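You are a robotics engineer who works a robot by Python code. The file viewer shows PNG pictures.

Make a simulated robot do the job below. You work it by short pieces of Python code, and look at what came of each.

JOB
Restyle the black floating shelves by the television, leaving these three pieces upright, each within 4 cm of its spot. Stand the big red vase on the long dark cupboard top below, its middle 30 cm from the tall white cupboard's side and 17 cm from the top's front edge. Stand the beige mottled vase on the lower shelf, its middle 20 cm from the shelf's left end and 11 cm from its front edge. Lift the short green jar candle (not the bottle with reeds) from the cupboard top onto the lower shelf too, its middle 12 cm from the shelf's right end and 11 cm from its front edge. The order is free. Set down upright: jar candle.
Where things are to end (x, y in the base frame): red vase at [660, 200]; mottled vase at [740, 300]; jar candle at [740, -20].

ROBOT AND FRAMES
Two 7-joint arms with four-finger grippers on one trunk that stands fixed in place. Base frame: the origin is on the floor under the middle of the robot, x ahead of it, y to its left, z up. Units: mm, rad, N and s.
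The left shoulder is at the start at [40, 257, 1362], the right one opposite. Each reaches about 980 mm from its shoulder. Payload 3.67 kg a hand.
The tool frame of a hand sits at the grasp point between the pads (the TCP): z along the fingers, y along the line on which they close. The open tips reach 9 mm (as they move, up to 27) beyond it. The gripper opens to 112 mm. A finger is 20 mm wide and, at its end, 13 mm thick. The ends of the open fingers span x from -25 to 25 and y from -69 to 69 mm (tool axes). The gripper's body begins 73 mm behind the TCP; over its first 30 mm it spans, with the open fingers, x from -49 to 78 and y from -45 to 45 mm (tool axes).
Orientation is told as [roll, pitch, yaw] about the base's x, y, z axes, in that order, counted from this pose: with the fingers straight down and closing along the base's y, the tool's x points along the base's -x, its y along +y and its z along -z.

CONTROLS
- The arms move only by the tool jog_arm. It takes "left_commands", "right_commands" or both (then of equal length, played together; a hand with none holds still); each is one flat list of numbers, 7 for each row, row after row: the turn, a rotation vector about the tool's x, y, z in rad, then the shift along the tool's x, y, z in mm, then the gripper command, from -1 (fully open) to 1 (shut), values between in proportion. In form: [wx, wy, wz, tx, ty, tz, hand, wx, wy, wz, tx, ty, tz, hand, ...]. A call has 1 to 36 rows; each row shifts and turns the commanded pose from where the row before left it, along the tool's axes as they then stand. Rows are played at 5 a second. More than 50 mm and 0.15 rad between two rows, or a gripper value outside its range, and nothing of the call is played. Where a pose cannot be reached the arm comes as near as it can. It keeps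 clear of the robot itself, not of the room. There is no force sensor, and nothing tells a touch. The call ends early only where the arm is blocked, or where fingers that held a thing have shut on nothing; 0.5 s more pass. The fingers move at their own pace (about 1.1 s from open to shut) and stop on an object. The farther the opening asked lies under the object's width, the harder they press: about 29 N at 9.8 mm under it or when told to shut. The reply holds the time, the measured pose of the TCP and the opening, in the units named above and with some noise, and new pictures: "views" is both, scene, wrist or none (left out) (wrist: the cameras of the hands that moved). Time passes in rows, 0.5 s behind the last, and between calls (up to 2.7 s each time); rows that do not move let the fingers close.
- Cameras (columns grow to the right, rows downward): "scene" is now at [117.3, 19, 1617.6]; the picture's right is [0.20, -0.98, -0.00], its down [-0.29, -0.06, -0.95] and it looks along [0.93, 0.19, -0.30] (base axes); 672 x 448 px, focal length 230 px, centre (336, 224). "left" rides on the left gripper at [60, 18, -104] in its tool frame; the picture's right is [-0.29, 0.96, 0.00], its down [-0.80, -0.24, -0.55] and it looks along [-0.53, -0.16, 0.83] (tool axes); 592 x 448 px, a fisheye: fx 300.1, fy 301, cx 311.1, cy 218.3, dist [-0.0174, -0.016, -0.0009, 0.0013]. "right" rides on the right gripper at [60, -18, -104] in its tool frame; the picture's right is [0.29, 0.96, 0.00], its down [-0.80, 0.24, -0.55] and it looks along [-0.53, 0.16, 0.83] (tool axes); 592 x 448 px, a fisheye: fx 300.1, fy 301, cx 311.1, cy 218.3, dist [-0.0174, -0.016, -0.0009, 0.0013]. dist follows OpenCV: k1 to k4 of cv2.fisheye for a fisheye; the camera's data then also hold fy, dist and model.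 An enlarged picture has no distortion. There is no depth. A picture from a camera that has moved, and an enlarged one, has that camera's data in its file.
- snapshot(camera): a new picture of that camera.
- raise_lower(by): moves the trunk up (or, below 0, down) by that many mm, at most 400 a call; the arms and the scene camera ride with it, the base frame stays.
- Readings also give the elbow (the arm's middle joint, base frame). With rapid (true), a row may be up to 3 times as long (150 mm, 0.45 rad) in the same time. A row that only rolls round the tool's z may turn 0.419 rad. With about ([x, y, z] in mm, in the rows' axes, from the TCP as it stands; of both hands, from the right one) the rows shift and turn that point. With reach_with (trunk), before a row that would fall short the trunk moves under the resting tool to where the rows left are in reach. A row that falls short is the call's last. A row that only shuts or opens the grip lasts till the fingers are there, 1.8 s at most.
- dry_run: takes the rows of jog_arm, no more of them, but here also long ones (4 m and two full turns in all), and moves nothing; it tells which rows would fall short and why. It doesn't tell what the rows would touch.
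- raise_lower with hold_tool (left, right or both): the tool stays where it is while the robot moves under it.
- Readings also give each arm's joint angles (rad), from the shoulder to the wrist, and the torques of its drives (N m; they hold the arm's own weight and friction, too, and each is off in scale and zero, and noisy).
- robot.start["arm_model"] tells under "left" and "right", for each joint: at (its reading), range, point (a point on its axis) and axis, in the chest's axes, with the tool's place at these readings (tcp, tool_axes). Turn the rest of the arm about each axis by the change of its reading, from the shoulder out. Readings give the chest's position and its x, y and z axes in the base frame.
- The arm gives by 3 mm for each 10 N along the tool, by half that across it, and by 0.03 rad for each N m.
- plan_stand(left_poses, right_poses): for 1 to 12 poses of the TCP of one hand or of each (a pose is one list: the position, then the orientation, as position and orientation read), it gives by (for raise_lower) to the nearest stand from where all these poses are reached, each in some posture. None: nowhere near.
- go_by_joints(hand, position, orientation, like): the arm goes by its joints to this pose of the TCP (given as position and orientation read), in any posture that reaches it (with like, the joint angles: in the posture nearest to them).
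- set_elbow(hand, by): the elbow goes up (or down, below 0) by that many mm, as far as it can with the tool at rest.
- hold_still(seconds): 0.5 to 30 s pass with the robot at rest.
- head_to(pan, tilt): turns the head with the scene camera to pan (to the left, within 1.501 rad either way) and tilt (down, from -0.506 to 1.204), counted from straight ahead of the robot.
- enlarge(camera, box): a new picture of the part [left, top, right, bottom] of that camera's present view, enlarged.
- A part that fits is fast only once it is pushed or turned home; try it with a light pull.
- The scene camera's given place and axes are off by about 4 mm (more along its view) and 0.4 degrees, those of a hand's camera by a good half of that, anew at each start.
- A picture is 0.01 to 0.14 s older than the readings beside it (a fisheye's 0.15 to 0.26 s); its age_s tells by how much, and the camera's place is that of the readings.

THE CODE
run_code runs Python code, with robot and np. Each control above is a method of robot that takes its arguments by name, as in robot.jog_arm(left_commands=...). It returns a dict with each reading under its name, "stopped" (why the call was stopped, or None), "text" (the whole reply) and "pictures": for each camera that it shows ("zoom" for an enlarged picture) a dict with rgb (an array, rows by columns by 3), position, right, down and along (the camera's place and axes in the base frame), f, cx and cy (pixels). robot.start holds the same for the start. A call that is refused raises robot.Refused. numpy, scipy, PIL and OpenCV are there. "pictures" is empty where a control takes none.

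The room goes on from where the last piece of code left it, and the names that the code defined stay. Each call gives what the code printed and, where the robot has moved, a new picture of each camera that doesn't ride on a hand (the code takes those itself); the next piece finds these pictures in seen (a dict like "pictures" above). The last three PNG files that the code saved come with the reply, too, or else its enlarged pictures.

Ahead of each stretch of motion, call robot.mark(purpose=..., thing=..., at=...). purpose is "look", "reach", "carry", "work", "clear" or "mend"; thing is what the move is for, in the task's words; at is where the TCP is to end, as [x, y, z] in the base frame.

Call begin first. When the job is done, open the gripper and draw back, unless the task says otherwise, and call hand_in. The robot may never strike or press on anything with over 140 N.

Request:
begin()

```text
The code runs in /workdir/runs/start0.
t: 0.0
left_position: [334.3, 256.3, 1634.7]
left_orientation: [0.0, 0.001, 0.0]
left_finger_gap: 112.0
left_joint angles: [0.103, 2.524, 0.672, 1.585, -0.443, 2.012, -2.536]
left_joint torques: [8.99, 6.3, 5.21, -8.5, -0.05, -0.01, -0.04]
left_elbow: [35.3, 446.1, 1661.3]
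right_position: [450.0, -256.4, 1493.5]
right_orientation: [-0.001, -0.001, -0.001]
right_finger_gap: 112.1
right_joint angles: [-0.309, 2.344, 0.871, 1.723, 2.381, -1.792, 0.71]
right_joint torques: [14.4, 7.77, 9.3, -8.74, -0.12, -0.02, 0.01]
right_elbow: [138.6, -489.7, 1606.5]
trunk travel left (down, up): [-482.0, 32.0]
chest position: [3.9, -0.3, 1360.8]
chest axes: [[1.0, 0.0, -0.0029], [0.0, 1.0, 0.0001], [0.0029, -0.0001, 1.0]]
head pan, tilt: [0.204, 0.302]
at 0 s; pictures: scene
```

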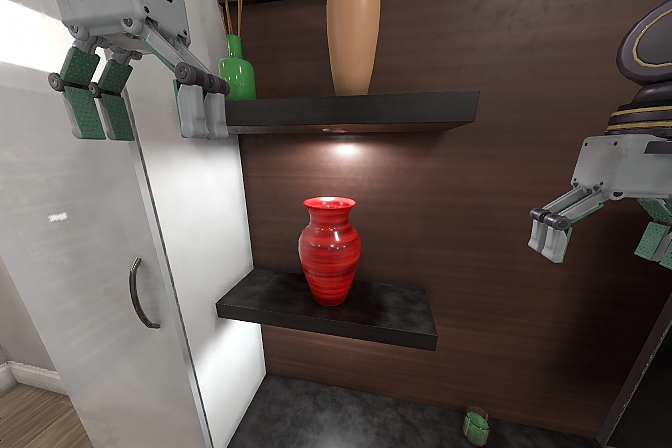

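```python
import json
s=robot.start
print(s.keys())
print(json.dumps(s['arm_model'],default=lambda x:np.array(x).tolist()))
print({k:v for k,v in s['pictures']['scene'].items() if k!='rgb'})
from PIL import Image
Image.fromarray(s['pictures']['scene']['rgb']).resize((1344,896),Image.LANCZOS).save('a.png')
r=robot.snapshot(camera='left'); Image.fromarray(r['pictures']['left']['rgb']).save('l.png')
print({k:v for k,v in r['pictures']['left'].items() if k!='rgb'})
L0=r['pictures']['left']
r=robot.snapshot(camera='right'); Image.fromarray(r['pictures']['right']['rgb']).save('r.png')
R0=r['pictures']['right']
print({k:v for k,v in r['pictures']['right'].items() if k!='rgb'})
```

```text
dict_keys(['stopped', 'text', 't', 'left_position', 'left_orientation', 'left_finger_gap', 'left_joint angles', 'left_joint torques', 'left_elbow', 'right_position', 'right_orientation', 'right_finger_gap', 'right_joint angles', 'right_joint torques', 'right_elbow', 'trunk travel left (down, up)', 'chest position', 'chest axes', 'head pan, tilt', 'pictures', 'arm_model'])
{"left": {"at": [0.10315, 2.52322, 0.67195, 1.58458, -0.44401, 2.01167, -2.53527], "range": [[-1.15192, 2.96706], [-0.40143, 2.56563], [-2.56563, 2.56563], [0.03491, 2.51327], [-2.86234, 2.86234], [-2.00713, 2.00713], [-3.00197, 3.00197]], "point": [[36.0, 181.2, 1.0], [36.0, 256.7, 1.0], [26.9, 317.8, 86.4], [29.6, 444.1, 300.0], [121.9, 396.8, 381.5], [323.3, 256.8, 498.5], [323.6, 256.8, 443.5]], "axis": [[0.0, -1.0, 0.0001], [0.9944, 0.0, 0.1059], [0.0863, -0.5798, -0.8102], [0.6671, 0.6376, -0.3853], [-0.7411, 0.5151, -0.4306], [0.5697, 0.8219, 0.0027], [-0.005, 0.0002, 1.0]], "slides": [false, false, false, false, false, false, false], "tcp": [324.4, 256.8, 277.0], "tool_axes": [[-1.0, -0.0002, -0.005], [-0.0002, 1.0,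 -0.0002], [0.005, -0.0002, -1.0]]}, "right": {"at": [-0.3091, 2.34485, 0.87092, 1.72194, 2.38063, -1.79228, 0.7107], "range": [[-1.15192, 2.96706], [-0.40143, 2.56563], [-2.56563, 2.56563], [0.03491, 2.51327], [-2.86234, 2.86234], [-2.00713, 2.00713], [-3.00197, 3.00197]], "point": [[36.0, -180.9, 1.0], [36.0, -256.4, 1.1], [58.3, -331.8, 71.3], [135.3, -490.4, 245.9], [240.2, -429.3, 297.4], [440.8, -256.4, 358.0], [441.1, -256.4, 303.0]], "axis": [[0.0, -1.0, 0.0001], [-0.9535, 0.0, 0.3014], [0.2107, -0.7151, 0.6666], [-0.5906, 0.4503, 0.6697], [0.7384, 0.6363, 0.2233], [0.6522, -0.758, 0.0034], [0.0051, -0.0001, -1.0]], "slides": [false, false, false, false, false, false, false], "tcp": [441.9, -256.5, 136.5], "tool_axes": [[-1.0, 0.0002, -0.0051], [0.0002, 1.0, -0.0001], [0.0051, -0.0001, -1.0]]}}
{'position': array([ 117.3,   19. , 1617.6]), 'right': array([ 2.032e-01, -9.791e-01, -7.000e-04]), 'down': array([-0.2941, -0.0603, -0.9539]), 'along': array([ 0.9339,  0.194 , -0.3003]), 'f': 230.0, 'cx': 336.0, 'cy': 224.0, 'age_s': 0.026}
{'position': array([ 272.3,  275.7, 1738.3]), 'right': array([2.865e-01, 9.580e-01, 1.000e-04]), 'down': array([ 0.7982, -0.2388,  0.5531]), 'along': array([ 0.5299, -0.1583, -0.8331]), 'f': 300.1, 'cx': 311.1, 'cy': 218.3, 'fy': 301.0, 'dist': array([-0.0174, -0.016 , -0.0009,  0.0013]), 'model': 'fisheye', 'age_s': 0.221}
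{'position': array([ 391. , -276. , 1597.2]), 'right': array([-0.2889,  0.9574,  0.001 ]), 'down': array([0.7975, 0.2401, 0.5534]), 'along': array([ 0.5296,  0.1606, -0.8329]), 'f': 300.1, 'cx': 311.1, 'cy': 218.3, 'fy': 301.0, 'dist': array([-0.0174, -0.016 , -0.0009,  0.0013]), 'model': 'fisheye', 'age_s': 0.187}
at 0 s; pictures: a.png, l.png, r.png
```

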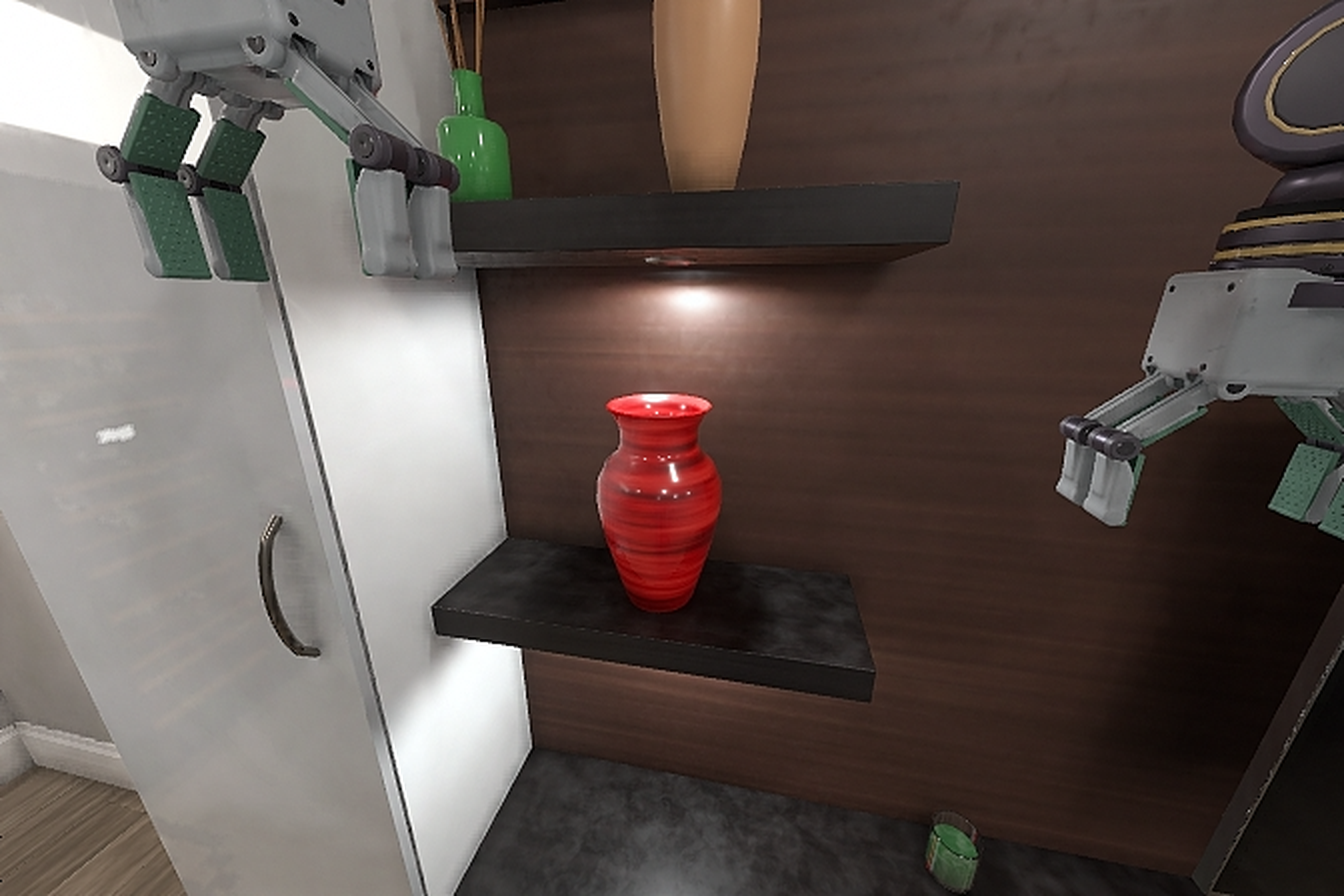

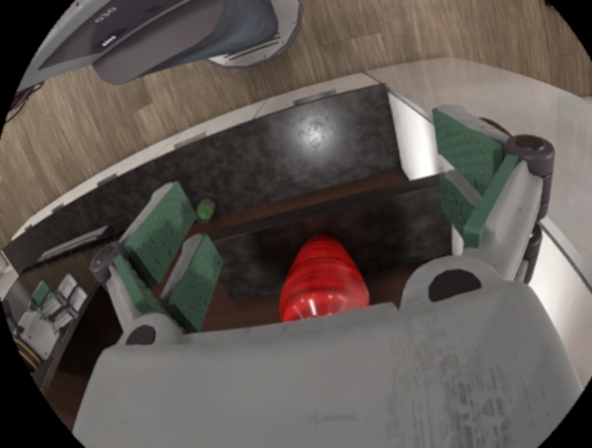

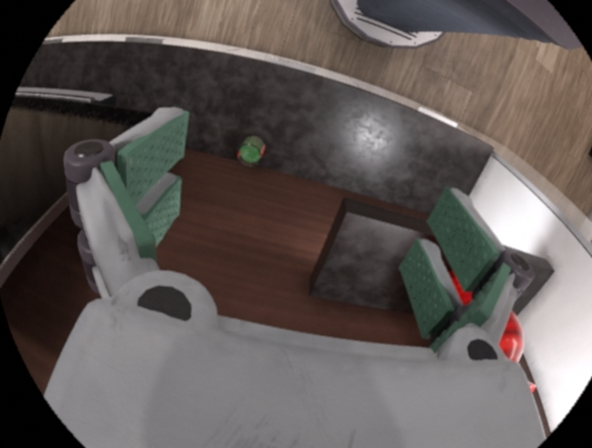

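```python
import cv2
from scipy.spatial.transform import Rotation as Rot
np.set_printoptions(precision=3,suppress=True)
def ray(P,u,v):
    if P.get('model')=='fisheye':
        K=np.array([[P['f'],0,P['cx']],[0,P['fy'],P['cy']],[0,0,1]])
        x,y=cv2.fisheye.undistortPoints(np.array([[[u,v]]],float),K,np.array(P['dist'],float))[0,0]
    else:
        x=(u-P['cx'])/P['f']; y=(v-P['cy'])/P.get('fy',P['f'])
    d=x*np.array(P['right'])+y*np.array(P['down'])+np.array(P['along'])
    return np.array(P['position'],float),d/np.linalg.norm(d)
def hit(P,u,v,ax,val):
    o,d=ray(P,u,v); return o+d*(val-o[ax])/d[ax]
def proj(P,X):
    X=np.atleast_2d(X)-P['position']
    c=np.stack([X@P['right'],X@P['down'],X@P['along']],1)
    if P.get('model')=='fisheye':
        r=np.hypot(c[:,0],c[:,1]);th=np.arctan2(r,c[:,2]);k=P['dist']
        td=th*(1+k[0]*th**2+k[1]*th**4+k[2]*th**6+k[3]*th**8)
        return np.stack([P['cx']+P['f']*td*c[:,0]/r,P['cy']+P['fy']*td*c[:,1]/r],1)
    return np.stack([P['cx']+P['f']*c[:,0]/c[:,2],P['cy']+P.get('fy',P['f'])*c[:,1]/c[:,2]],1)
def tri(*obs):
    A=np.zeros((3,3));b=np.zeros(3);rs=[]
    for P,u,v in obs:
        o,d=ray(P,u,v);M=np.eye(3)-np.outer(d,d);A+=M;b+=M@o;rs.append((o,M))
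    X=np.linalg.solve(A,b)
    return X,[round(float(np.linalg.norm(M@(X-o))),1) for o,M in rs]
S0=s['pictures']['scene']
for n,(u,v) in dict(lsFL=(216,303),lsFR=(437.5,336),lsFRb=(435.5,350.5),usFR=(480,91),usFRb=(475,121)).items():
    print(n,hit(S0,u,v,0,630))
print('ls BL',hit(S0,254,269,1,500),'BR',hit(S0,424.5,287,1,-140),'cup BL',hit(S0,266,374,1,500))
print('candle',tri((S0,476,428),(R0,251.5,152),(L0,206,209)))
print('cup FL',tri((R0,494,152),(L0,386,85)))
z=robot.enlarge(camera='scene',box=[270,180,400,320]);Zr=z['pictures']['zoom']
z=robot.enlarge(camera='scene',box=[440,390,520,448]);Zc=z['pictures']['zoom']
z=robot.enlarge(camera='scene',box=[290,0,420,110]);Zb=z['pictures']['zoom']
print(Zr['rgb'].shape,{k:v for k,v in Zr.items() if k!='rgb'})
```

```text
lsFL [ 630.     501.551 1174.933]
lsFR [ 630.    -136.753 1172.014]
lsFRb [ 630.    -137.622 1125.647]
usFR [ 630.    -140.963 1722.067]
usFRb [ 630.    -140.932 1672.156]
ls BL [ 845.142  500.    1176.97 ] BR [ 860.626 -140.    1169.261] cup BL [840.14 500.   637.67]
candle (array([ 787.176, -364.711,  652.724]), [0.7, 4.8, 5.2])
cup FL (array([496.347, 498.588, 636.725]), [5.6, 5.6])
(448, 672, 3) {'position': array([ 117.3,   19. , 1617.6]), 'right': array([ 0.203, -0.979, -0.001]), 'down': array([-0.294, -0.06 , -0.954]), 'along': array([ 0.934,  0.194, -0.3  ]), 'f': 735.9, 'cx': 339.2, 'cy': 140.8, 'age_s': 0.026}
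at 0 s; pictures: 004_zoom.png, 005_zoom.png, 006_zoom.png
```

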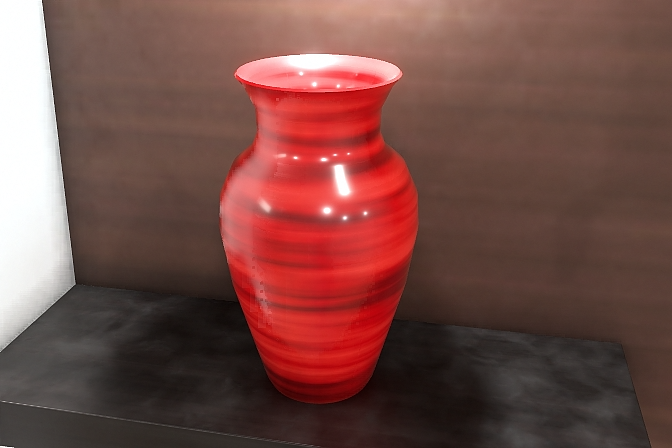

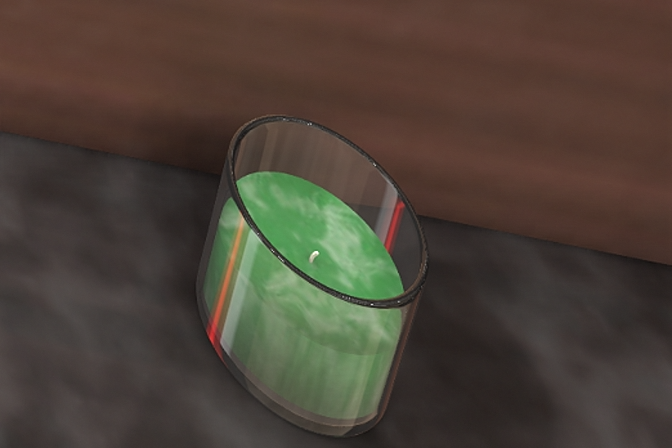

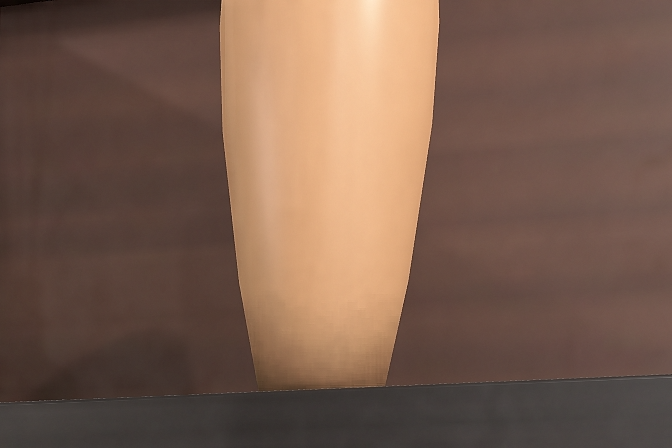

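```python
robot.mark(purpose='look',thing='beige mottled vase',at=list(s['left_position']))
r=robot.head_to(pan=0.15,tilt=-0.25);S1=r['pictures']['scene']
print(r['text'])
z=robot.enlarge(camera='scene',box=[220,100,430,270]);Zb=z['pictures']['zoom']
```

```text
t: 1.4
left_position: [334.5, 256.2, 1634.4]
left_orientation: [0.0, 0.003, 0.0]
left_finger_gap: 112.0
left_joint angles: [0.103, 2.524, 0.672, 1.585, -0.443, 2.012, -2.536]
left_joint torques: [8.81, 6.13, 5.18, -8.74, -0.01, -0.01, -0.04]
left_elbow: [35.4, 445.2, 1658.2]
right_position: [449.9, -256.4, 1493.8]
right_orientation: [-0.001, 0.0, -0.001]
right_finger_gap: 112.1
right_joint angles: [-0.309, 2.346, 0.871, 1.721, 2.382, -1.794, 0.71]
right_joint torques: [14.49, 7.33, 9.36, -8.61, -0.08, 0.0, 0.06]
right_elbow: [141.8, -489.8, 1606.8]
trunk travel left (down, up): [-482.0, 32.0]
chest position: [3.8, -0.3, 1360.8]
chest axes: [[1.0, 0.0, -0.0029], [0.0, 1.0, 0.0001], [0.0029, -0.0001, 1.0]]
head pan, tilt: [0.15, -0.25]
at 1 s; pictures: scene, 008_zoom.png
```

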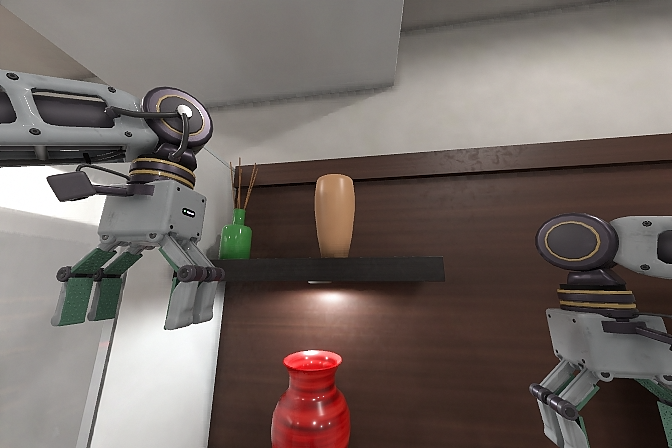

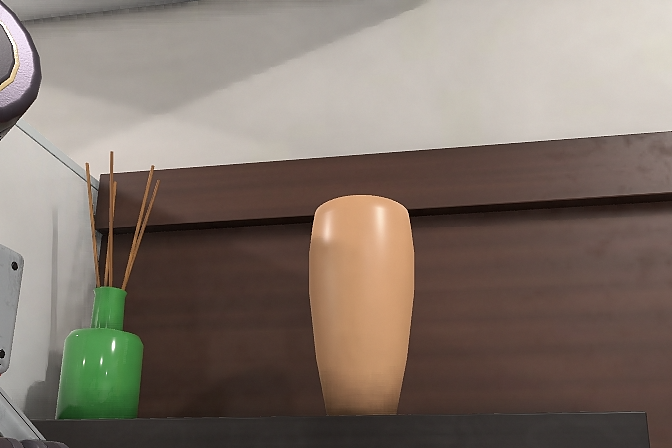

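```python
print({k:v for k,v in S1.items() if k!='rgb'})
def profile(P,rows,cx):
    # rows: (v,uL,uR); axis assumed at x=cx
    for v,uL,uR in rows:
        o,a=ray(P,uL,v);o,b=ray(P,uR,v)
        az1=np.arctan2(a[1],a[0]);az2=np.arctan2(b[1],b[0]);az=(az1+az2)/2
        D=(cx-o[0])/np.cos(az); rr=D*np.sin((az1-az2)/2)
        zz=o[2]+np.sqrt(D*D-rr*rr)*(a[2]/np.hypot(*a[:2])+b[2]/np.hypot(*b[:2]))/2
        print(v,'y %.1f z %.1f dia %.1f'%(o[1]+D*np.sin(az),zz,2*rr))
im=Zb['rgb'].astype(int)
m=(im[...,0]>115)&(im[...,0]-im[...,2]>35)
rows=[]
for v in range(200,415,12):
    u=np.where(m[v,290:430])[0]+290
    rows.append((v,u.min()-.5,u.max()+.5))
profile(Zb,rows,740)
im=Zr['rgb'].astype(int)
m=(im[...,0]-im[...,1]>75)|((im[...,0]>2.0*im[...,1])&(im[...,0]>50))
from scipy import ndimage as ndi
m=ndi.binary_fill_holes(m); lab,n=ndi.label(m); m=lab==lab[250,320]
mred=m
rows=[]
for v in range(60,404,12):
    u=np.where(m[v])[0]
    if len(u): rows.append((v,u.min()-.5,u.max()+.5))
print('base front',hit(Zr,318,404,2,1173))
profile(Zr,rows,740)
print(tri((S0,329,203),(S1,313,361)))
Image.fromarray((m*255).astype(np.uint8)).save('m.png')
print(hit(S1,443.5,256,0,630),hit(S1,444,281,0,630))
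```

```text
{'position': array([ 106.1,   12.1, 1667.7]), 'right': array([ 0.15 , -0.989, -0.001]), 'down': array([ 0.242,  0.037, -0.97 ]), 'along': array([0.959, 0.145, 0.244]), 'f': 230.0, 'cx': 336.0, 'cy': 224.0, 'age_s': 0.031}
200 y 112.8 z 1979.3 dia 74.8
212 y 112.8 z 1963.3 dia 106.3
224 y 112.2 z 1948.3 dia 111.4
236 y 112.7 z 1933.7 dia 114.2
248 y 112.2 z 1919.2 dia 116.9
260 y 112.7 z 1904.9 dia 117.5
272 y 112.7 z 1890.8 dia 116.9
284 y 112.7 z 1876.9 dia 116.3
296 y 112.7 z 1863.1 dia 115.7
308 y 112.6 z 1849.5 dia 110.8
320 y 112.6 z 1836.0 dia 108.1
332 y 112.6 z 1822.6 dia 105.4
344 y 112.1 z 1809.4 dia 101.6
356 y 112.6 z 1796.3 dia 97.9
368 y 112.6 z 1783.3 dia 93.2
380 y 112.0 z 1770.4 dia 87.4
392 y 107.7 z 1757.6 dia 72.1
404 y 103.5 z 1745.0 dia 40.1
base front [ 687.639  158.067 1173.   ]
72 y 167.2 z 1481.9 dia 148.6
84 y 167.4 z 1470.8 dia 135.3
96 y 167.5 z 1459.7 dia 123.7
108 y 167.6 z 1448.4 dia 113.7
120 y 167.8 z 1437.2 dia 112.5
132 y 167.9 z 1426.0 dia 113.0
144 y 167.9 z 1414.9 dia 122.6
156 y 167.5 z 1404.5 dia 149.4
168 y 167.1 z 1393.6 dia 163.6
180 y 167.6 z 1382.4 dia 172.6
192 y 167.7 z 1371.2 dia 182.6
204 y 166.9 z 1359.5 dia 183.5
216 y 167.0 z 1347.7 dia 184.4
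228 y 167.5 z 1335.7 dia 186.3
240 y 168.1 z 1323.2 dia 182.7
252 y 168.8 z 1310.6 dia 179.1
264 y 169.4 z 1297.6 dia 173.5
276 y 168.6 z 1284.9 dia 170.7
288 y 168.7 z 1271.8 dia 165.9
300 y 168.4 z 1258.4 dia 158.2
312 y 168.5 z 1244.6 dia 149.4
324 y 168.7 z 1230.7 dia 140.6
336 y 168.8 z 1216.8 dia 133.5
348 y 169.0 z 1202.6 dia 124.4
360 y 168.6 z 1188.4 dia 116.2
372 y 169.3 z 1173.9 dia 107.9
384 y 169.4 z 1159.0 dia 94.4
396 y 169.6 z 1143.3 dia 66.4
(array([ 680.313,  153.505, 1491.858]), [0.7, 0.7])
[ 630.    -141.523 1721.6  ] [ 630.    -136.861 1669.577]
at 1 s; pictures: m.png
```

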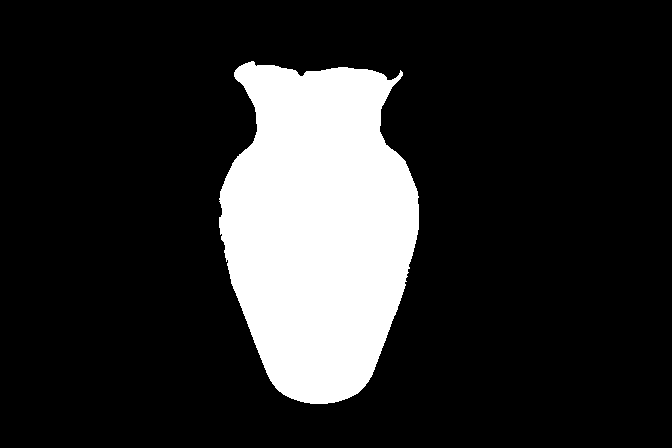

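```python
Zrim=robot.enlarge(camera='scene',box=[265,340,365,407])['pictures']['zoom']
Zg=robot.enlarge(camera='scene',box=[20,70,260,340])['pictures']['zoom']
Zg2=robot.enlarge(camera='scene',box=[500,200,672,448])['pictures']['zoom']
```

```text
at 1 s; pictures: 010_zoom.png, 011_zoom.png, 012_zoom.png
```

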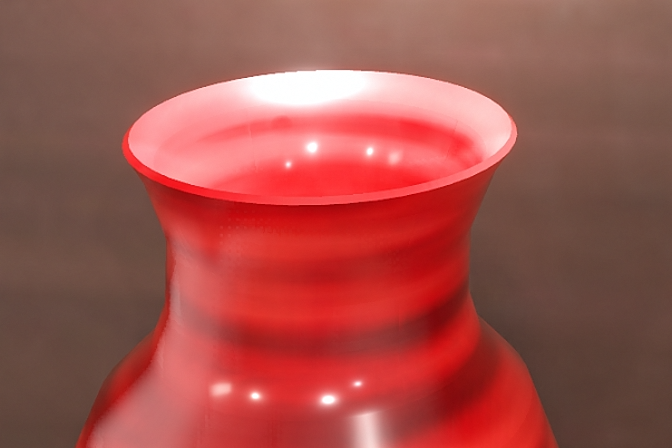

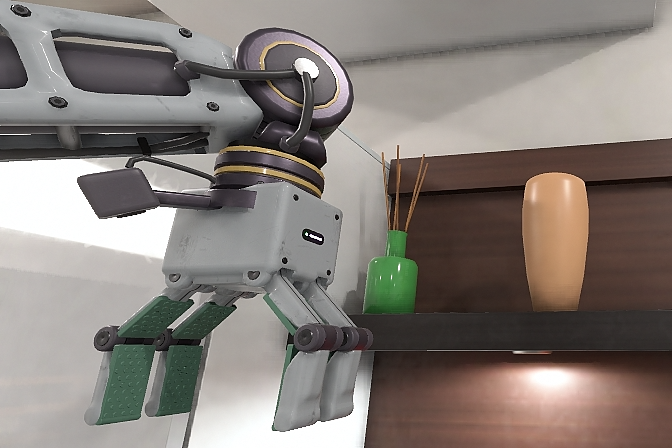

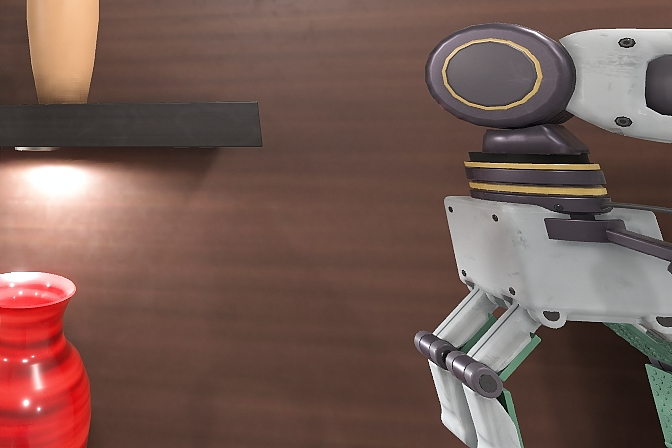

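```python
from scipy.optimize import least_squares
def circle(c,r,n=360):
    t=np.linspace(0,2*np.pi,n);return np.stack([c[0]+r*np.cos(t),c[1]+r*np.sin(t),np.full(n,c[2])],1)
def cres(P,pts,c,r):
    q=proj(P,circle(c,r,3000));return [np.min(np.linalg.norm(q-p,axis=1)) for p in np.array(pts,float)]
def fitc(P,pts,z):
    X=np.array([hit(P,u,v,2,z) for u,v in pts])
    f=least_squares(lambda p:np.hypot(X[:,0]-p[0],X[:,1]-p[1])-p[2],[X[:,0].mean()+10,X[:,1].mean(),40])
    return f.x,np.abs(f.fun).max()
rim1=[(122,147),(330,70),(517,131),(300,205),(200,197),(420,191),(200,87),(450,85),(135,170),(500,162)]
rim0=[(234,75),(403,74),(318,54),(318,92),(260,86),(380,86)]
for z in (1475,1480,1485,1490): print(z,fitc(Zrim,rim1,z),fitc(Zr,rim0,z))
base=[(u,np.where(mred[:,u])[0].max()+.5) for u in range(285,355,5)]
print(fitc(Zr,base,1173))
profile(Zrim,[(178,141,495),(200,151,486),(222,163,475),(240,167,470),(270,168,468),(295,166,471),(320,158,480),(345,138,507),(370,112,523)],732)
# candle
rimc=[(228,165),(240,127),(280,115),(340,136),(400,193),(429,260),(415,298),(385,307),(320,287),(260,238)]
botc=[(197,310),(212,348),(250,390),(300,425),(340,437),(370,430)]
for z in (622,630): print('bot',z,fitc(Zc,botc,z))
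for z in (700,710,720,730): print('rim',z,fitc(Zc,rimc,z))
# finger pad: left hand +y finger, inner face y=256.3+56
for u,v in [(113,345),(100,423),(154,346),(139,419),(170,346),(157,416),(201,346),(190,411)]:
    print(hit(Zg,u,v,1,312.3)-np.array([334.4,256.3,1634.5]))
print('cam housing',[hit(Zg,u,v,1,274)-np.array([334.4,256.3,1634.5]) for u,v in [(77,177),(100,218),(160,203),(140,168)]])
Zrc=robot.enlarge(camera='right',box=[211,122,291,182])['pictures']['zoom']
Zlc=robot.enlarge(camera='left',box=[166,179,246,239])['pictures']['zoom']
Zlv=robot.enlarge(camera='left',box=[230,180,420,330])['pictures']['zoom']
```

```text
1475 (array([747.718, 170.342,  76.839]), np.float64(2.406751171216186)) (array([768.883, 172.792,  80.351]), np.float64(3.059632928093407))
1480 (array([731.07 , 166.236,  74.846]), np.float64(2.344303031409126)) (array([746.037, 167.399,  77.534]), np.float64(2.9523527243565155))
1485 (array([714.422, 162.13 ,  72.852]), np.float64(2.281854889340991)) (array([723.19 , 162.007,  74.716]), np.float64(2.845072524604703))
1490 (array([697.774, 158.024,  70.858]), np.float64(2.219406754379605)) (array([700.344, 156.615,  71.899]), np.float64(2.737792322993613))
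(array([734.548, 167.605,  47.264]), np.float64(0.4961464417746413))
178 y 166.3 z 1465.5 dia 130.6
200 y 166.0 z 1458.1 dia 123.2
222 y 165.7 z 1450.7 dia 114.5
240 y 165.7 z 1444.7 dia 110.9
270 y 165.7 z 1435.0 dia 109.4
295 y 165.3 z 1427.1 dia 110.8
320 y 164.9 z 1419.3 dia 116.5
345 y 163.2 z 1412.2 dia 132.9
370 y 164.7 z 1404.9 dia 147.3
bot 622 (array([ 791.764, -364.722,   42.483]), np.float64(0.8243400171812141))
bot 630 (array([ 786.344, -361.638,   42.142]), np.float64(0.817716151867188))
rim 700 (array([ 795.679, -367.794,   40.495]), np.float64(1.3411357703145868))
rim 710 (array([ 788.286, -363.579,   40.053]), np.float64(1.3265200819434355))
rim 720 (array([ 780.893, -359.363,   39.612]), np.float64(1.3119043941213562))
rim 730 (array([ 773.5  , -355.148,   39.171]), np.float64(1.2972887060679312))
[-35.038  56.     37.285]
[-31.095  56.     -7.007]
[-13.75   56.     36.994]
[-11.952  56.     -7.847]
[-4.44  56.    37.123]
[-2.186 56.    -7.552]
[15.634 56.    37.402]
[17.933 56.    -7.287]
cam housing [array([-91.899,  17.7  , 117.439]), array([-79.278,  17.7  , 100.399]), array([-56.141,  17.7  , 117.921]), array([-69.432,  17.7  , 133.677])]
at 1 s; pictures: 013_zoom.png, 014_zoom.png, 015_zoom.png
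```

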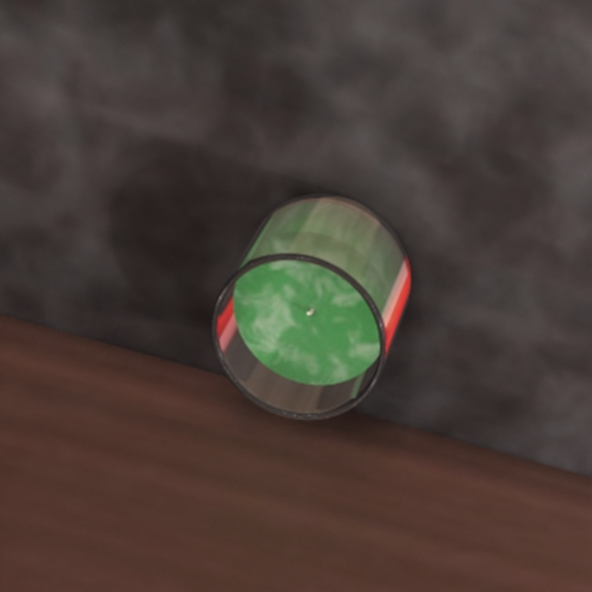

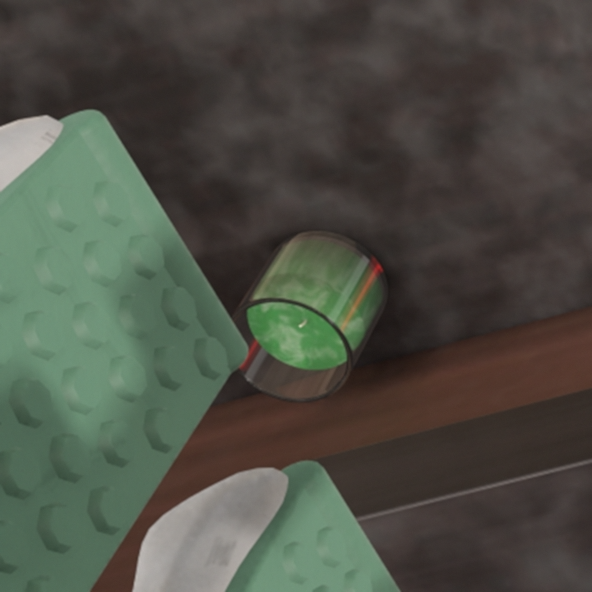

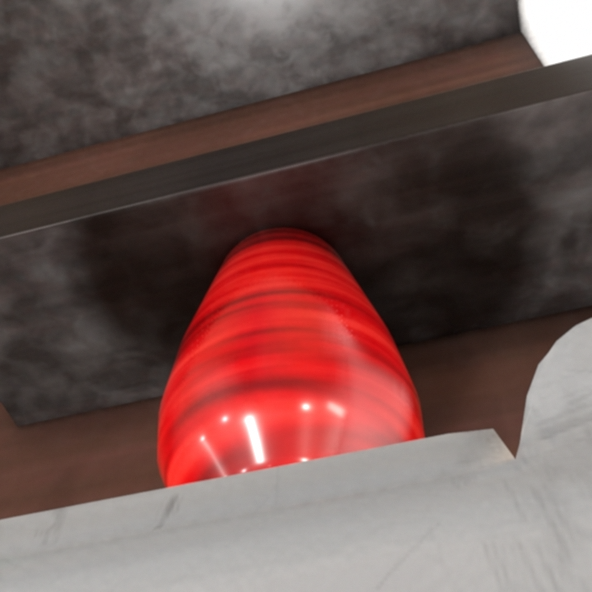

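```python
RB=np.diag([-1.,1,-1])
def o2R(o): return Rot.from_euler('xyz',o).as_matrix()@RB
def R2o(R): return Rot.from_matrix(R@RB.T).as_euler('xyz')
def mkR(z,x):
    z=np.array(z,float);z/=np.linalg.norm(z);x=np.array(x,float);x-=z*(x@z);x/=np.linalg.norm(x)
    return np.stack([x,np.cross(z,x),z],1)
def gcmd(gap): return float(np.clip(1-2*gap/112,-1,1))
state=dict(r); grip={'left':-1.,'right':-1.}
def pose(h): return np.array(state[h+'_position'],float),o2R(state[h+'_orientation'])
def upd(r):
    global state
    if 'left_position' in r: state=dict(state,**r)
    return r
def plan(p0,R0_,g0,wps,v=40,w=0.13,blend=40,acc=3,n=None):
    # wps: list of (p,R,g); smooth path, trapezoid speed
    P=[np.array(p0,float)];Q=[Rot.from_matrix(R0_)];G=[g0]
    for p,R,g in wps:
        P.append(np.array(p,float));Q.append(Q[-1] if R is None else Rot.from_matrix(R));G.append(G[-1] if g is None else g)
    D=[]
    for i in range(len(P)-1):
        rv=(Q[i].inv()*Q[i+1]).as_rotvec()
        L=max(np.linalg.norm(P[i+1]-P[i]),np.linalg.norm(rv)*v/w,1);k=int(np.ceil(L))
        for t in np.arange(k)/k: D.append(np.r_[P[i]+t*(P[i+1]-P[i]),(Q[i]*Rot.from_rotvec(rv*t)).as_quat(),G[i]+t*(G[i+1]-G[i])])
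    D.append(np.r_[P[-1],Q[-1].as_quat(),G[-1]]);D=np.array(D)
    for i in range(1,len(D)):
        if D[i,3:7]@D[i-1,3:7]<0: D[i,3:7]*=-1
    b=int(min(blend,len(D)//2-1))
    if b>1 and len(wps)>1:
        E=np.vstack([2*D[0]-D[b:0:-1],D,2*D[-1]-D[-2:-b-2:-1]]);k=np.hanning(2*b+1);k/=k.sum()
        D=np.stack([np.convolve(E[:,j],k,'valid') for j in range(8)],1)
    L=len(D)-1
    def prof(n):
        i=np.arange(n)+.5;return np.minimum(1,np.minimum(i,n-i)/acc)
    if n is None:
        n=2
        while prof(n).sum()*v<L: n+=1
    sv=np.cumsum(prof(n));sv=sv/sv[-1]*L
    X=np.stack([np.interp(sv,np.arange(len(D)),D[:,j]) for j in range(8)],1)
    return [(x[:3],Rot.from_quat(x[3:7]).as_matrix(),float(np.clip(x[7],-1,1))) for x in X]
def torows(p,R,path):
    out=[]
    for q,S,g in path:
        out+=list(Rot.from_matrix(R.T@S).as_rotvec())+list(R.T@(q-p))+[g];p,R=q,S
    return [float(x) for x in out]
def rows_for(h,wps,**k):
    p,R=pose(h);return torows(p,R,plan(p,R,grip[h],wps,**k))
def show(r,hs=('left','right')):
    print('t',r['t'],'stopped',r['stopped'],'chest',r['chest position'],r['trunk travel left (down, up)'])
    for h in hs: print(h,r[h+'_position'],r[h+'_orientation'],'gap',r[h+'_finger_gap'],'\n  q',r[h+'_joint angles'],'tau',r[h+'_joint torques'],'elbow',r[h+'_elbow'])
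def jog(views=None,**kw):
    a={}
    for h in ('left','right'):
        if h in kw: a[h+'_commands']=kw.pop(h)
    if views: a['views']=views
    r=upd(robot.jog_arm(**a,**kw))
    hs=[h for h in ('left','right') if h+'_commands' in a]
    for h in hs: grip[h]=a[h+'_commands'][-1]
    show(r,hs);return r
th=np.radians(33);zt=np.array([np.sin(th),0,-np.cos(th)]);yt=np.array([np.cos(th),0,np.sin(th)])
Gred=np.array([658,166.5,1481])+13*zt+4*yt
print(Gred)
for sx in (1,-1):
    Rr=mkR(zt,[0,sx,0])
    rw=rows_for('left',[(Gred-80*zt,Rr,gcmd(50)),(Gred,None,None)])
    print(sx,len(rw)//7,R2o(Rr));print(robot.dry_run(left_commands=rw)['text'])
print('candle',tri((Zc,314,258),(Zrc,310,312),(Zlc,302,323)))
rimr=[(213,330),(240,272),(300,256),(360,290),(385,350),(360,400),(305,418),(240,390)]
botr=[(275,211),(300,197),(325,194),(360,203),(392,232),(409,270)]
for z in (700,710,720): print(z,fitc(Zrc,rimr,z))
for z in (622,630): print(z,fitc(Zrc,botr,z))
```

```text
[ 668.435  166.5   1472.276]
1 18 [ 0.576  0.    -1.571]
left hand would fall short: row 8, 9, 10, 11, 12, 13, 14, 15 (row 8: joint 6, 7 at its end (1 is at the shoulder); short by 6.0 mm and 0.035 rad; another posture of the arm reaches the last pose; with reach_with the robot looks for a place from which the rows are in reach)
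-1 18 [-0.576  0.     1.571]
every row is in reach
candle (array([ 781.08 , -362.609,  683.285]), [2.2, 1.5, 1.0])
700 (array([ 787.877, -365.019,   39.859]), np.float64(0.6693454738424691))
710 (array([ 783.456, -364.027,   39.415]), np.float64(0.6618875855649122))
720 (array([ 779.035, -363.035,   38.971]), np.float64(0.6544296975048809))
622 (array([ 782.831, -363.915,   39.11 ]), np.float64(0.6154543723591459))
630 (array([ 779.618, -363.194,   38.789]), np.float64(0.6104070785412148))
at 1 s; pictures: scene
```

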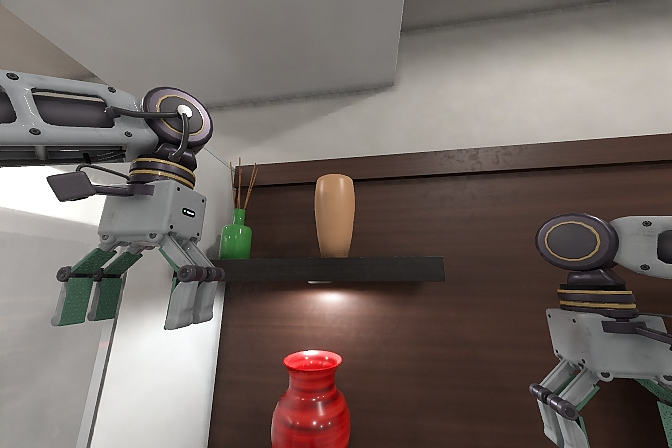

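```python
Rr=mkR(zt,[0,-1,0])
rw=rows_for('left',[(Gred-80*zt,Rr,gcmd(50)),(Gred,None,None),(Gred+[-230,10,20],None,None),(Gred+[-230,20,-100],None,None)],v=48)
print(robot.dry_run(left_commands=rw)['text'])
robot.mark(purpose='look',thing='big red vase',at=list(state['left_position']))
r=upd(robot.head_to(pan=0.05,tilt=0.36));S2=r['pictures']['scene']
pre=Gred-65*zt
robot.mark(purpose='reach',thing='big red vase',at=[float(x) for x in Gred])
r=jog(left=rows_for('left',[(Gred-95*zt+[-25,0,0],Rr,gcmd(50)),(pre,None,None)]),views='both')
L1=r['pictures']['left'];Image.fromarray(L1['rgb']).resize((1184,896),Image.LANCZOS).save('l.png')
Z=robot.enlarge(camera='scene',box=[190,70,430,320])['pictures']['zoom'];Image.fromarray(Z['rgb']).save('z.png')
```

```text
every row is in reach
t 6.7 stopped None chest [4.9, -0.8, 1361.1] [-482.0, 32.0]
left [631.5, 167.1, 1530.0] [-0.583, -0.002, 1.569] gap 51.5 
  q [-0.6, 2.538, 1.133, 1.515, -1.239, 1.389, -0.763] tau [21.36, 2.99, 9.63, -7.54, -0.74, -0.66, -0.08] elbow [220.2, 430.3, 1606.4]
at 7 s; pictures: scene, l.png, z.png
```

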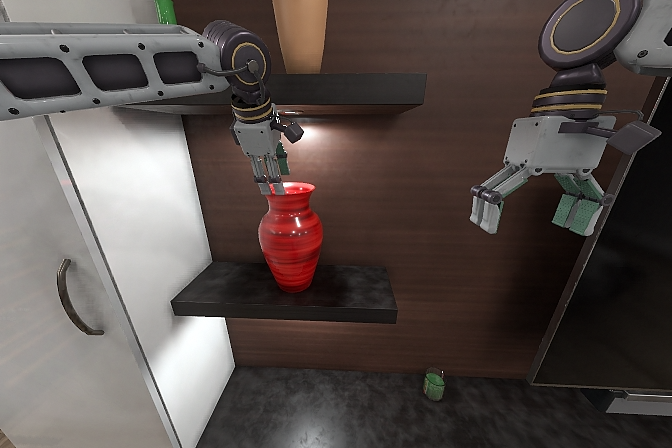

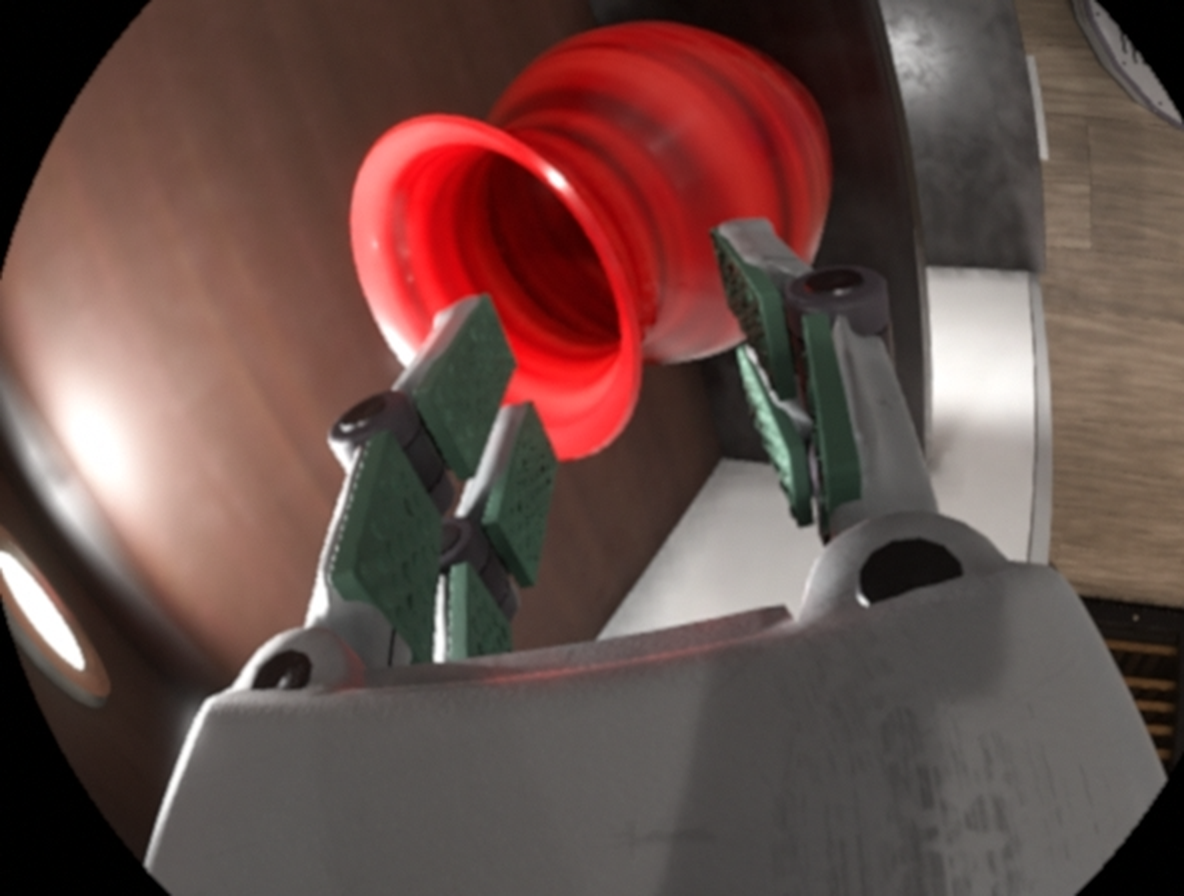

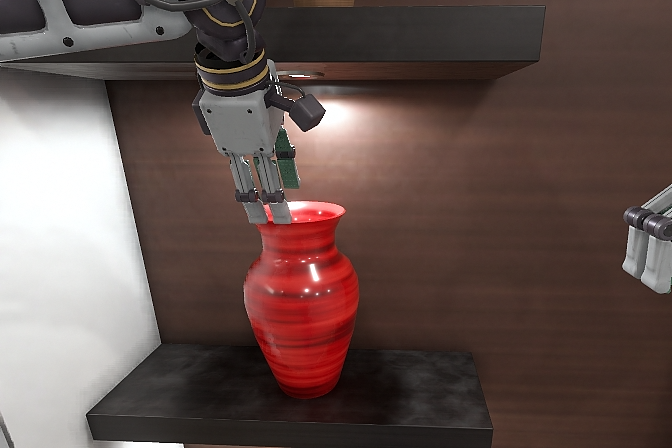

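```python
def snap(c):
    r=upd(robot.snapshot(camera=c));return r['pictures'][c]
def zoom(c,box):
    r=upd(robot.enlarge(camera=c,box=[int(b) for b in box]));return r['pictures']['zoom']
def over(P,curves,name,sc=2):
    im=cv2.resize(np.ascontiguousarray(P['rgb']),None,fx=sc,fy=sc,interpolation=cv2.INTER_CUBIC)
    for C in curves:
        for u,v in proj(P,C): 
            if abs(u)<5000 and abs(v)<5000: cv2.circle(im,(int(round(u*sc)),int(round(v*sc))),1,(0,255,255),-1)
    Image.fromarray(im).save(name)
def line(a,b,n=60): return np.linspace(a,b,n)
L1=snap('left');print(state['left_position'],state['left_orientation'])
over(L1,[circle([733,166.5,1481],75,90),line([630,-140,1173],[630,500,1173]),line([630,500,1173],[850,500,1173]),line([850,500,1173],[850,500,1672]),line([490,-140,628],[490,500,628]),line([490,500,628],[600,500,628])],'l.png')
ZL1=zoom('left',[150,35,360,245]);over(ZL1,[circle([733,166.5,1481],75,90)],'z.png')
```

```text
[631.5, 167.1, 1530.0] [-0.583, -0.002, 1.569]
at 7 s; pictures: l.png, z.png
```

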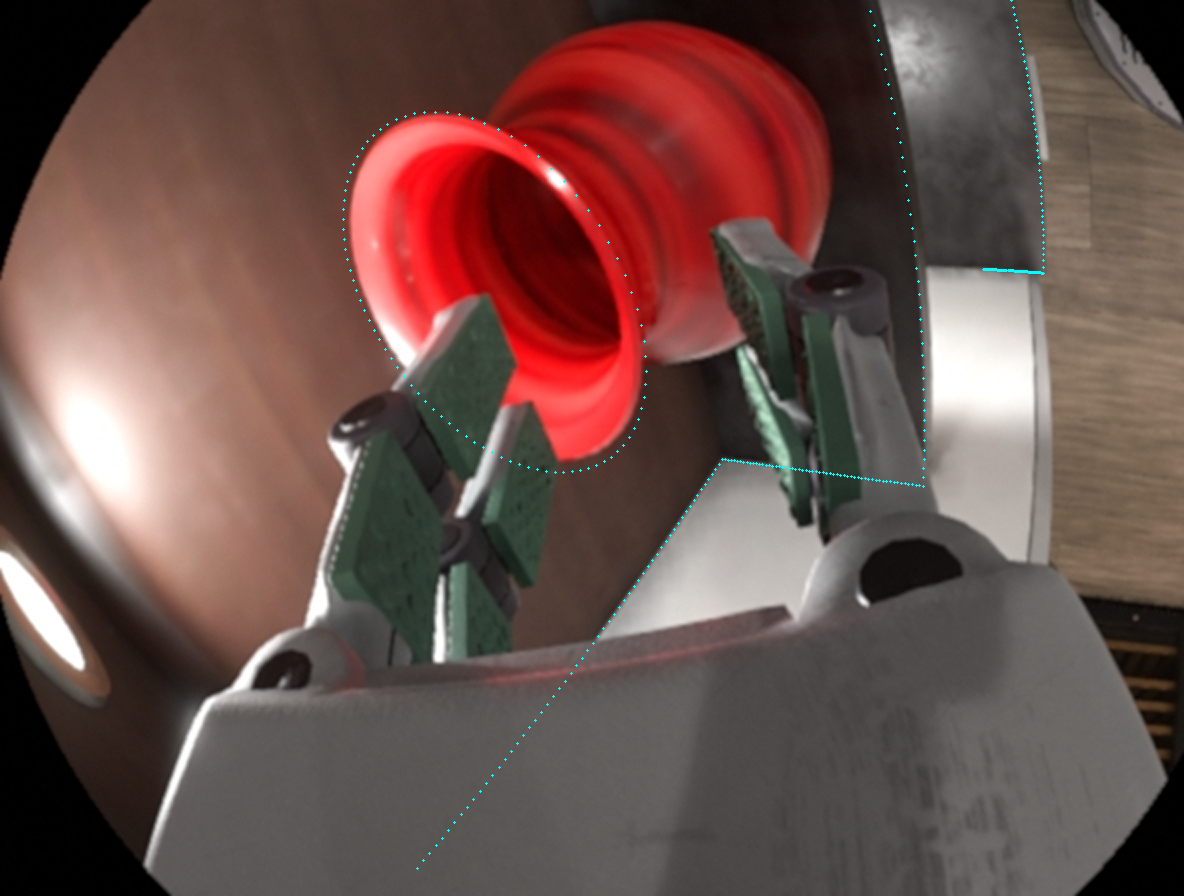

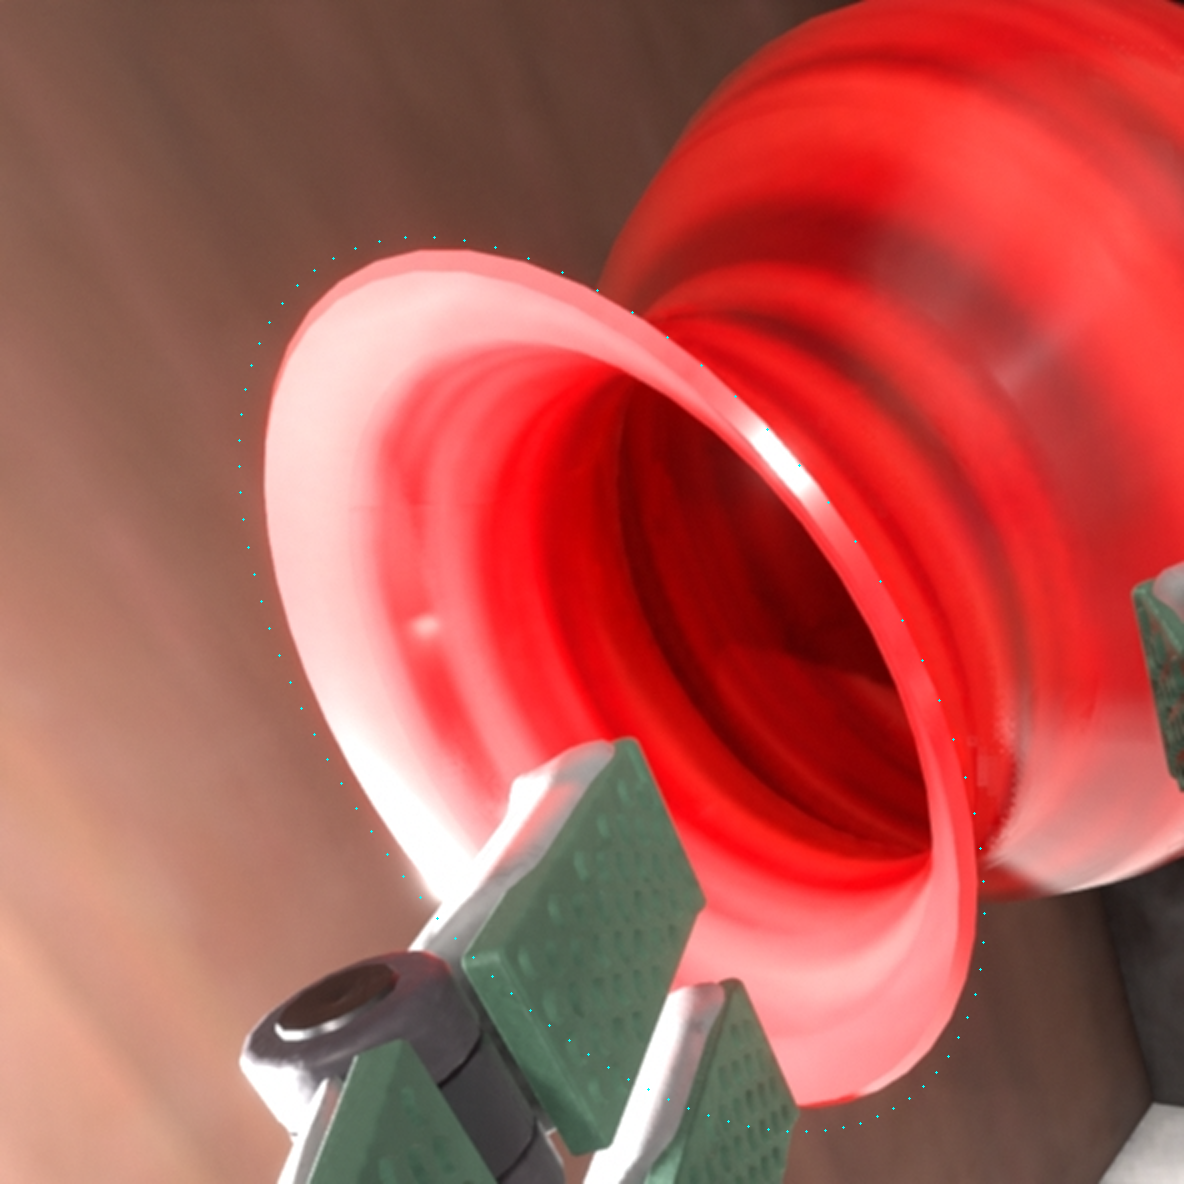

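```python
rimL=np.array([(265,480),(285,350),(350,278),(440,249),(530,264),(640,316),(740,396),(850,533),(920,662),(965,785),(977,890),(950,1020),(870,1092),(810,1106),(430,890),(340,750),(283,610)])/2
for z in (1474,1477,1480,1483): print(z,fitc(ZL1,rimL,z))
rim1b=[(122,147),(517,131),(300,205),(200,197),(420,191),(135,170),(500,162)]
f=least_squares(lambda p:np.r_[cres(ZL1,rimL,p[:3],p[3]),0.4*np.array(cres(Zrim,rim1b,p[:3],p[3]))],[731,165,1478,73],diff_step=1e-3)
print(f.x,f.fun)
```

```text
1474 (array([739.44 , 167.927,  75.244]), np.float64(1.805534048775712))
1477 (array([735.347, 166.563,  73.539]), np.float64(1.7646231510730246))
1480 (array([731.254, 165.198,  71.835]), np.float64(1.7237122550778565))
1483 (array([727.161, 163.833,  70.13 ]), np.float64(1.6828013588731778))
[ 732.447  165.509 1478.512   72.151] [0.812 0.338 2.319 0.176 0.213 1.066 1.293 0.484 1.198 0.435 0.206 0.369
 0.831 0.561 3.513 2.21  1.633 1.461 0.781 0.23  1.024 0.363 1.205 0.873]
at 7 s; pictures: none, as the robot has not moved
```

```python
Gred=np.array([660.2,165.7,1478.5])+14*zt+4*yt
rw=rows_for('left',[(Gred,Rr,gcmd(34))],v=25,acc=2)
r=jog(left=rw,views='both')
tau0=np.mean([robot.snapshot(camera='left')['left_joint torques'] for i in range(5)],0);print(tau0)
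La=snap('left');over(La,[circle([733,165.7,1478.5],73,90)],'l0.png')
r=jog(left=[0]*6+[gcmd(16)]+[0]*6+[1.0]+[0]*6+[1.0],views='both')
Lb=snap('left');over(Lb,[circle([733,165.7,1478.5],73,90)],'l.png')
Z=zoom('scene',[190,70,430,320]);over(Z,[circle([733,165.7,1478.5],73,60),circle([734,167,1173],47,60)],'z.png')
```

```text
t 8.9 stopped None chest [6.0, -0.8, 1359.6] [-482.0, 32.0]
left [671.3, 165.4, 1468.4] [-0.57, 0.0, 1.569] gap 34.8 
  q [-0.714, 2.545, 1.119, 1.51, -1.309, 1.304, -0.745] tau [23.83, 2.85, 11.45, -7.4, -0.7, -0.59, -0.06] elbow [249.7, 432.7, 1584.8]
Traceback (most recent call last):
  File "code11", line 5, in <module>
    tau0=np.mean([robot.snapshot(camera='left')['left_joint torques'] for i in range(5)],0);print(tau0)
                  ~~~~~~~~~~~~~~~~~~~~~~~~~~~~~^^^^^^^^^^^^^^^^^^^^^^
KeyError: 'left_joint torques'
at 9 s; pictures: scene
```

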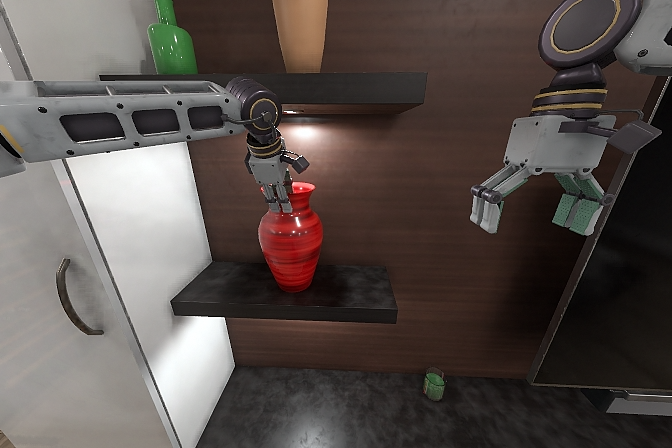

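```python
tau0=np.array(state['left_joint torques'])
La=snap('left');over(La,[circle([733,165.7,1478.5],73,90)],'l0.png')
```

```text
at 9 s; pictures: l0.png
```

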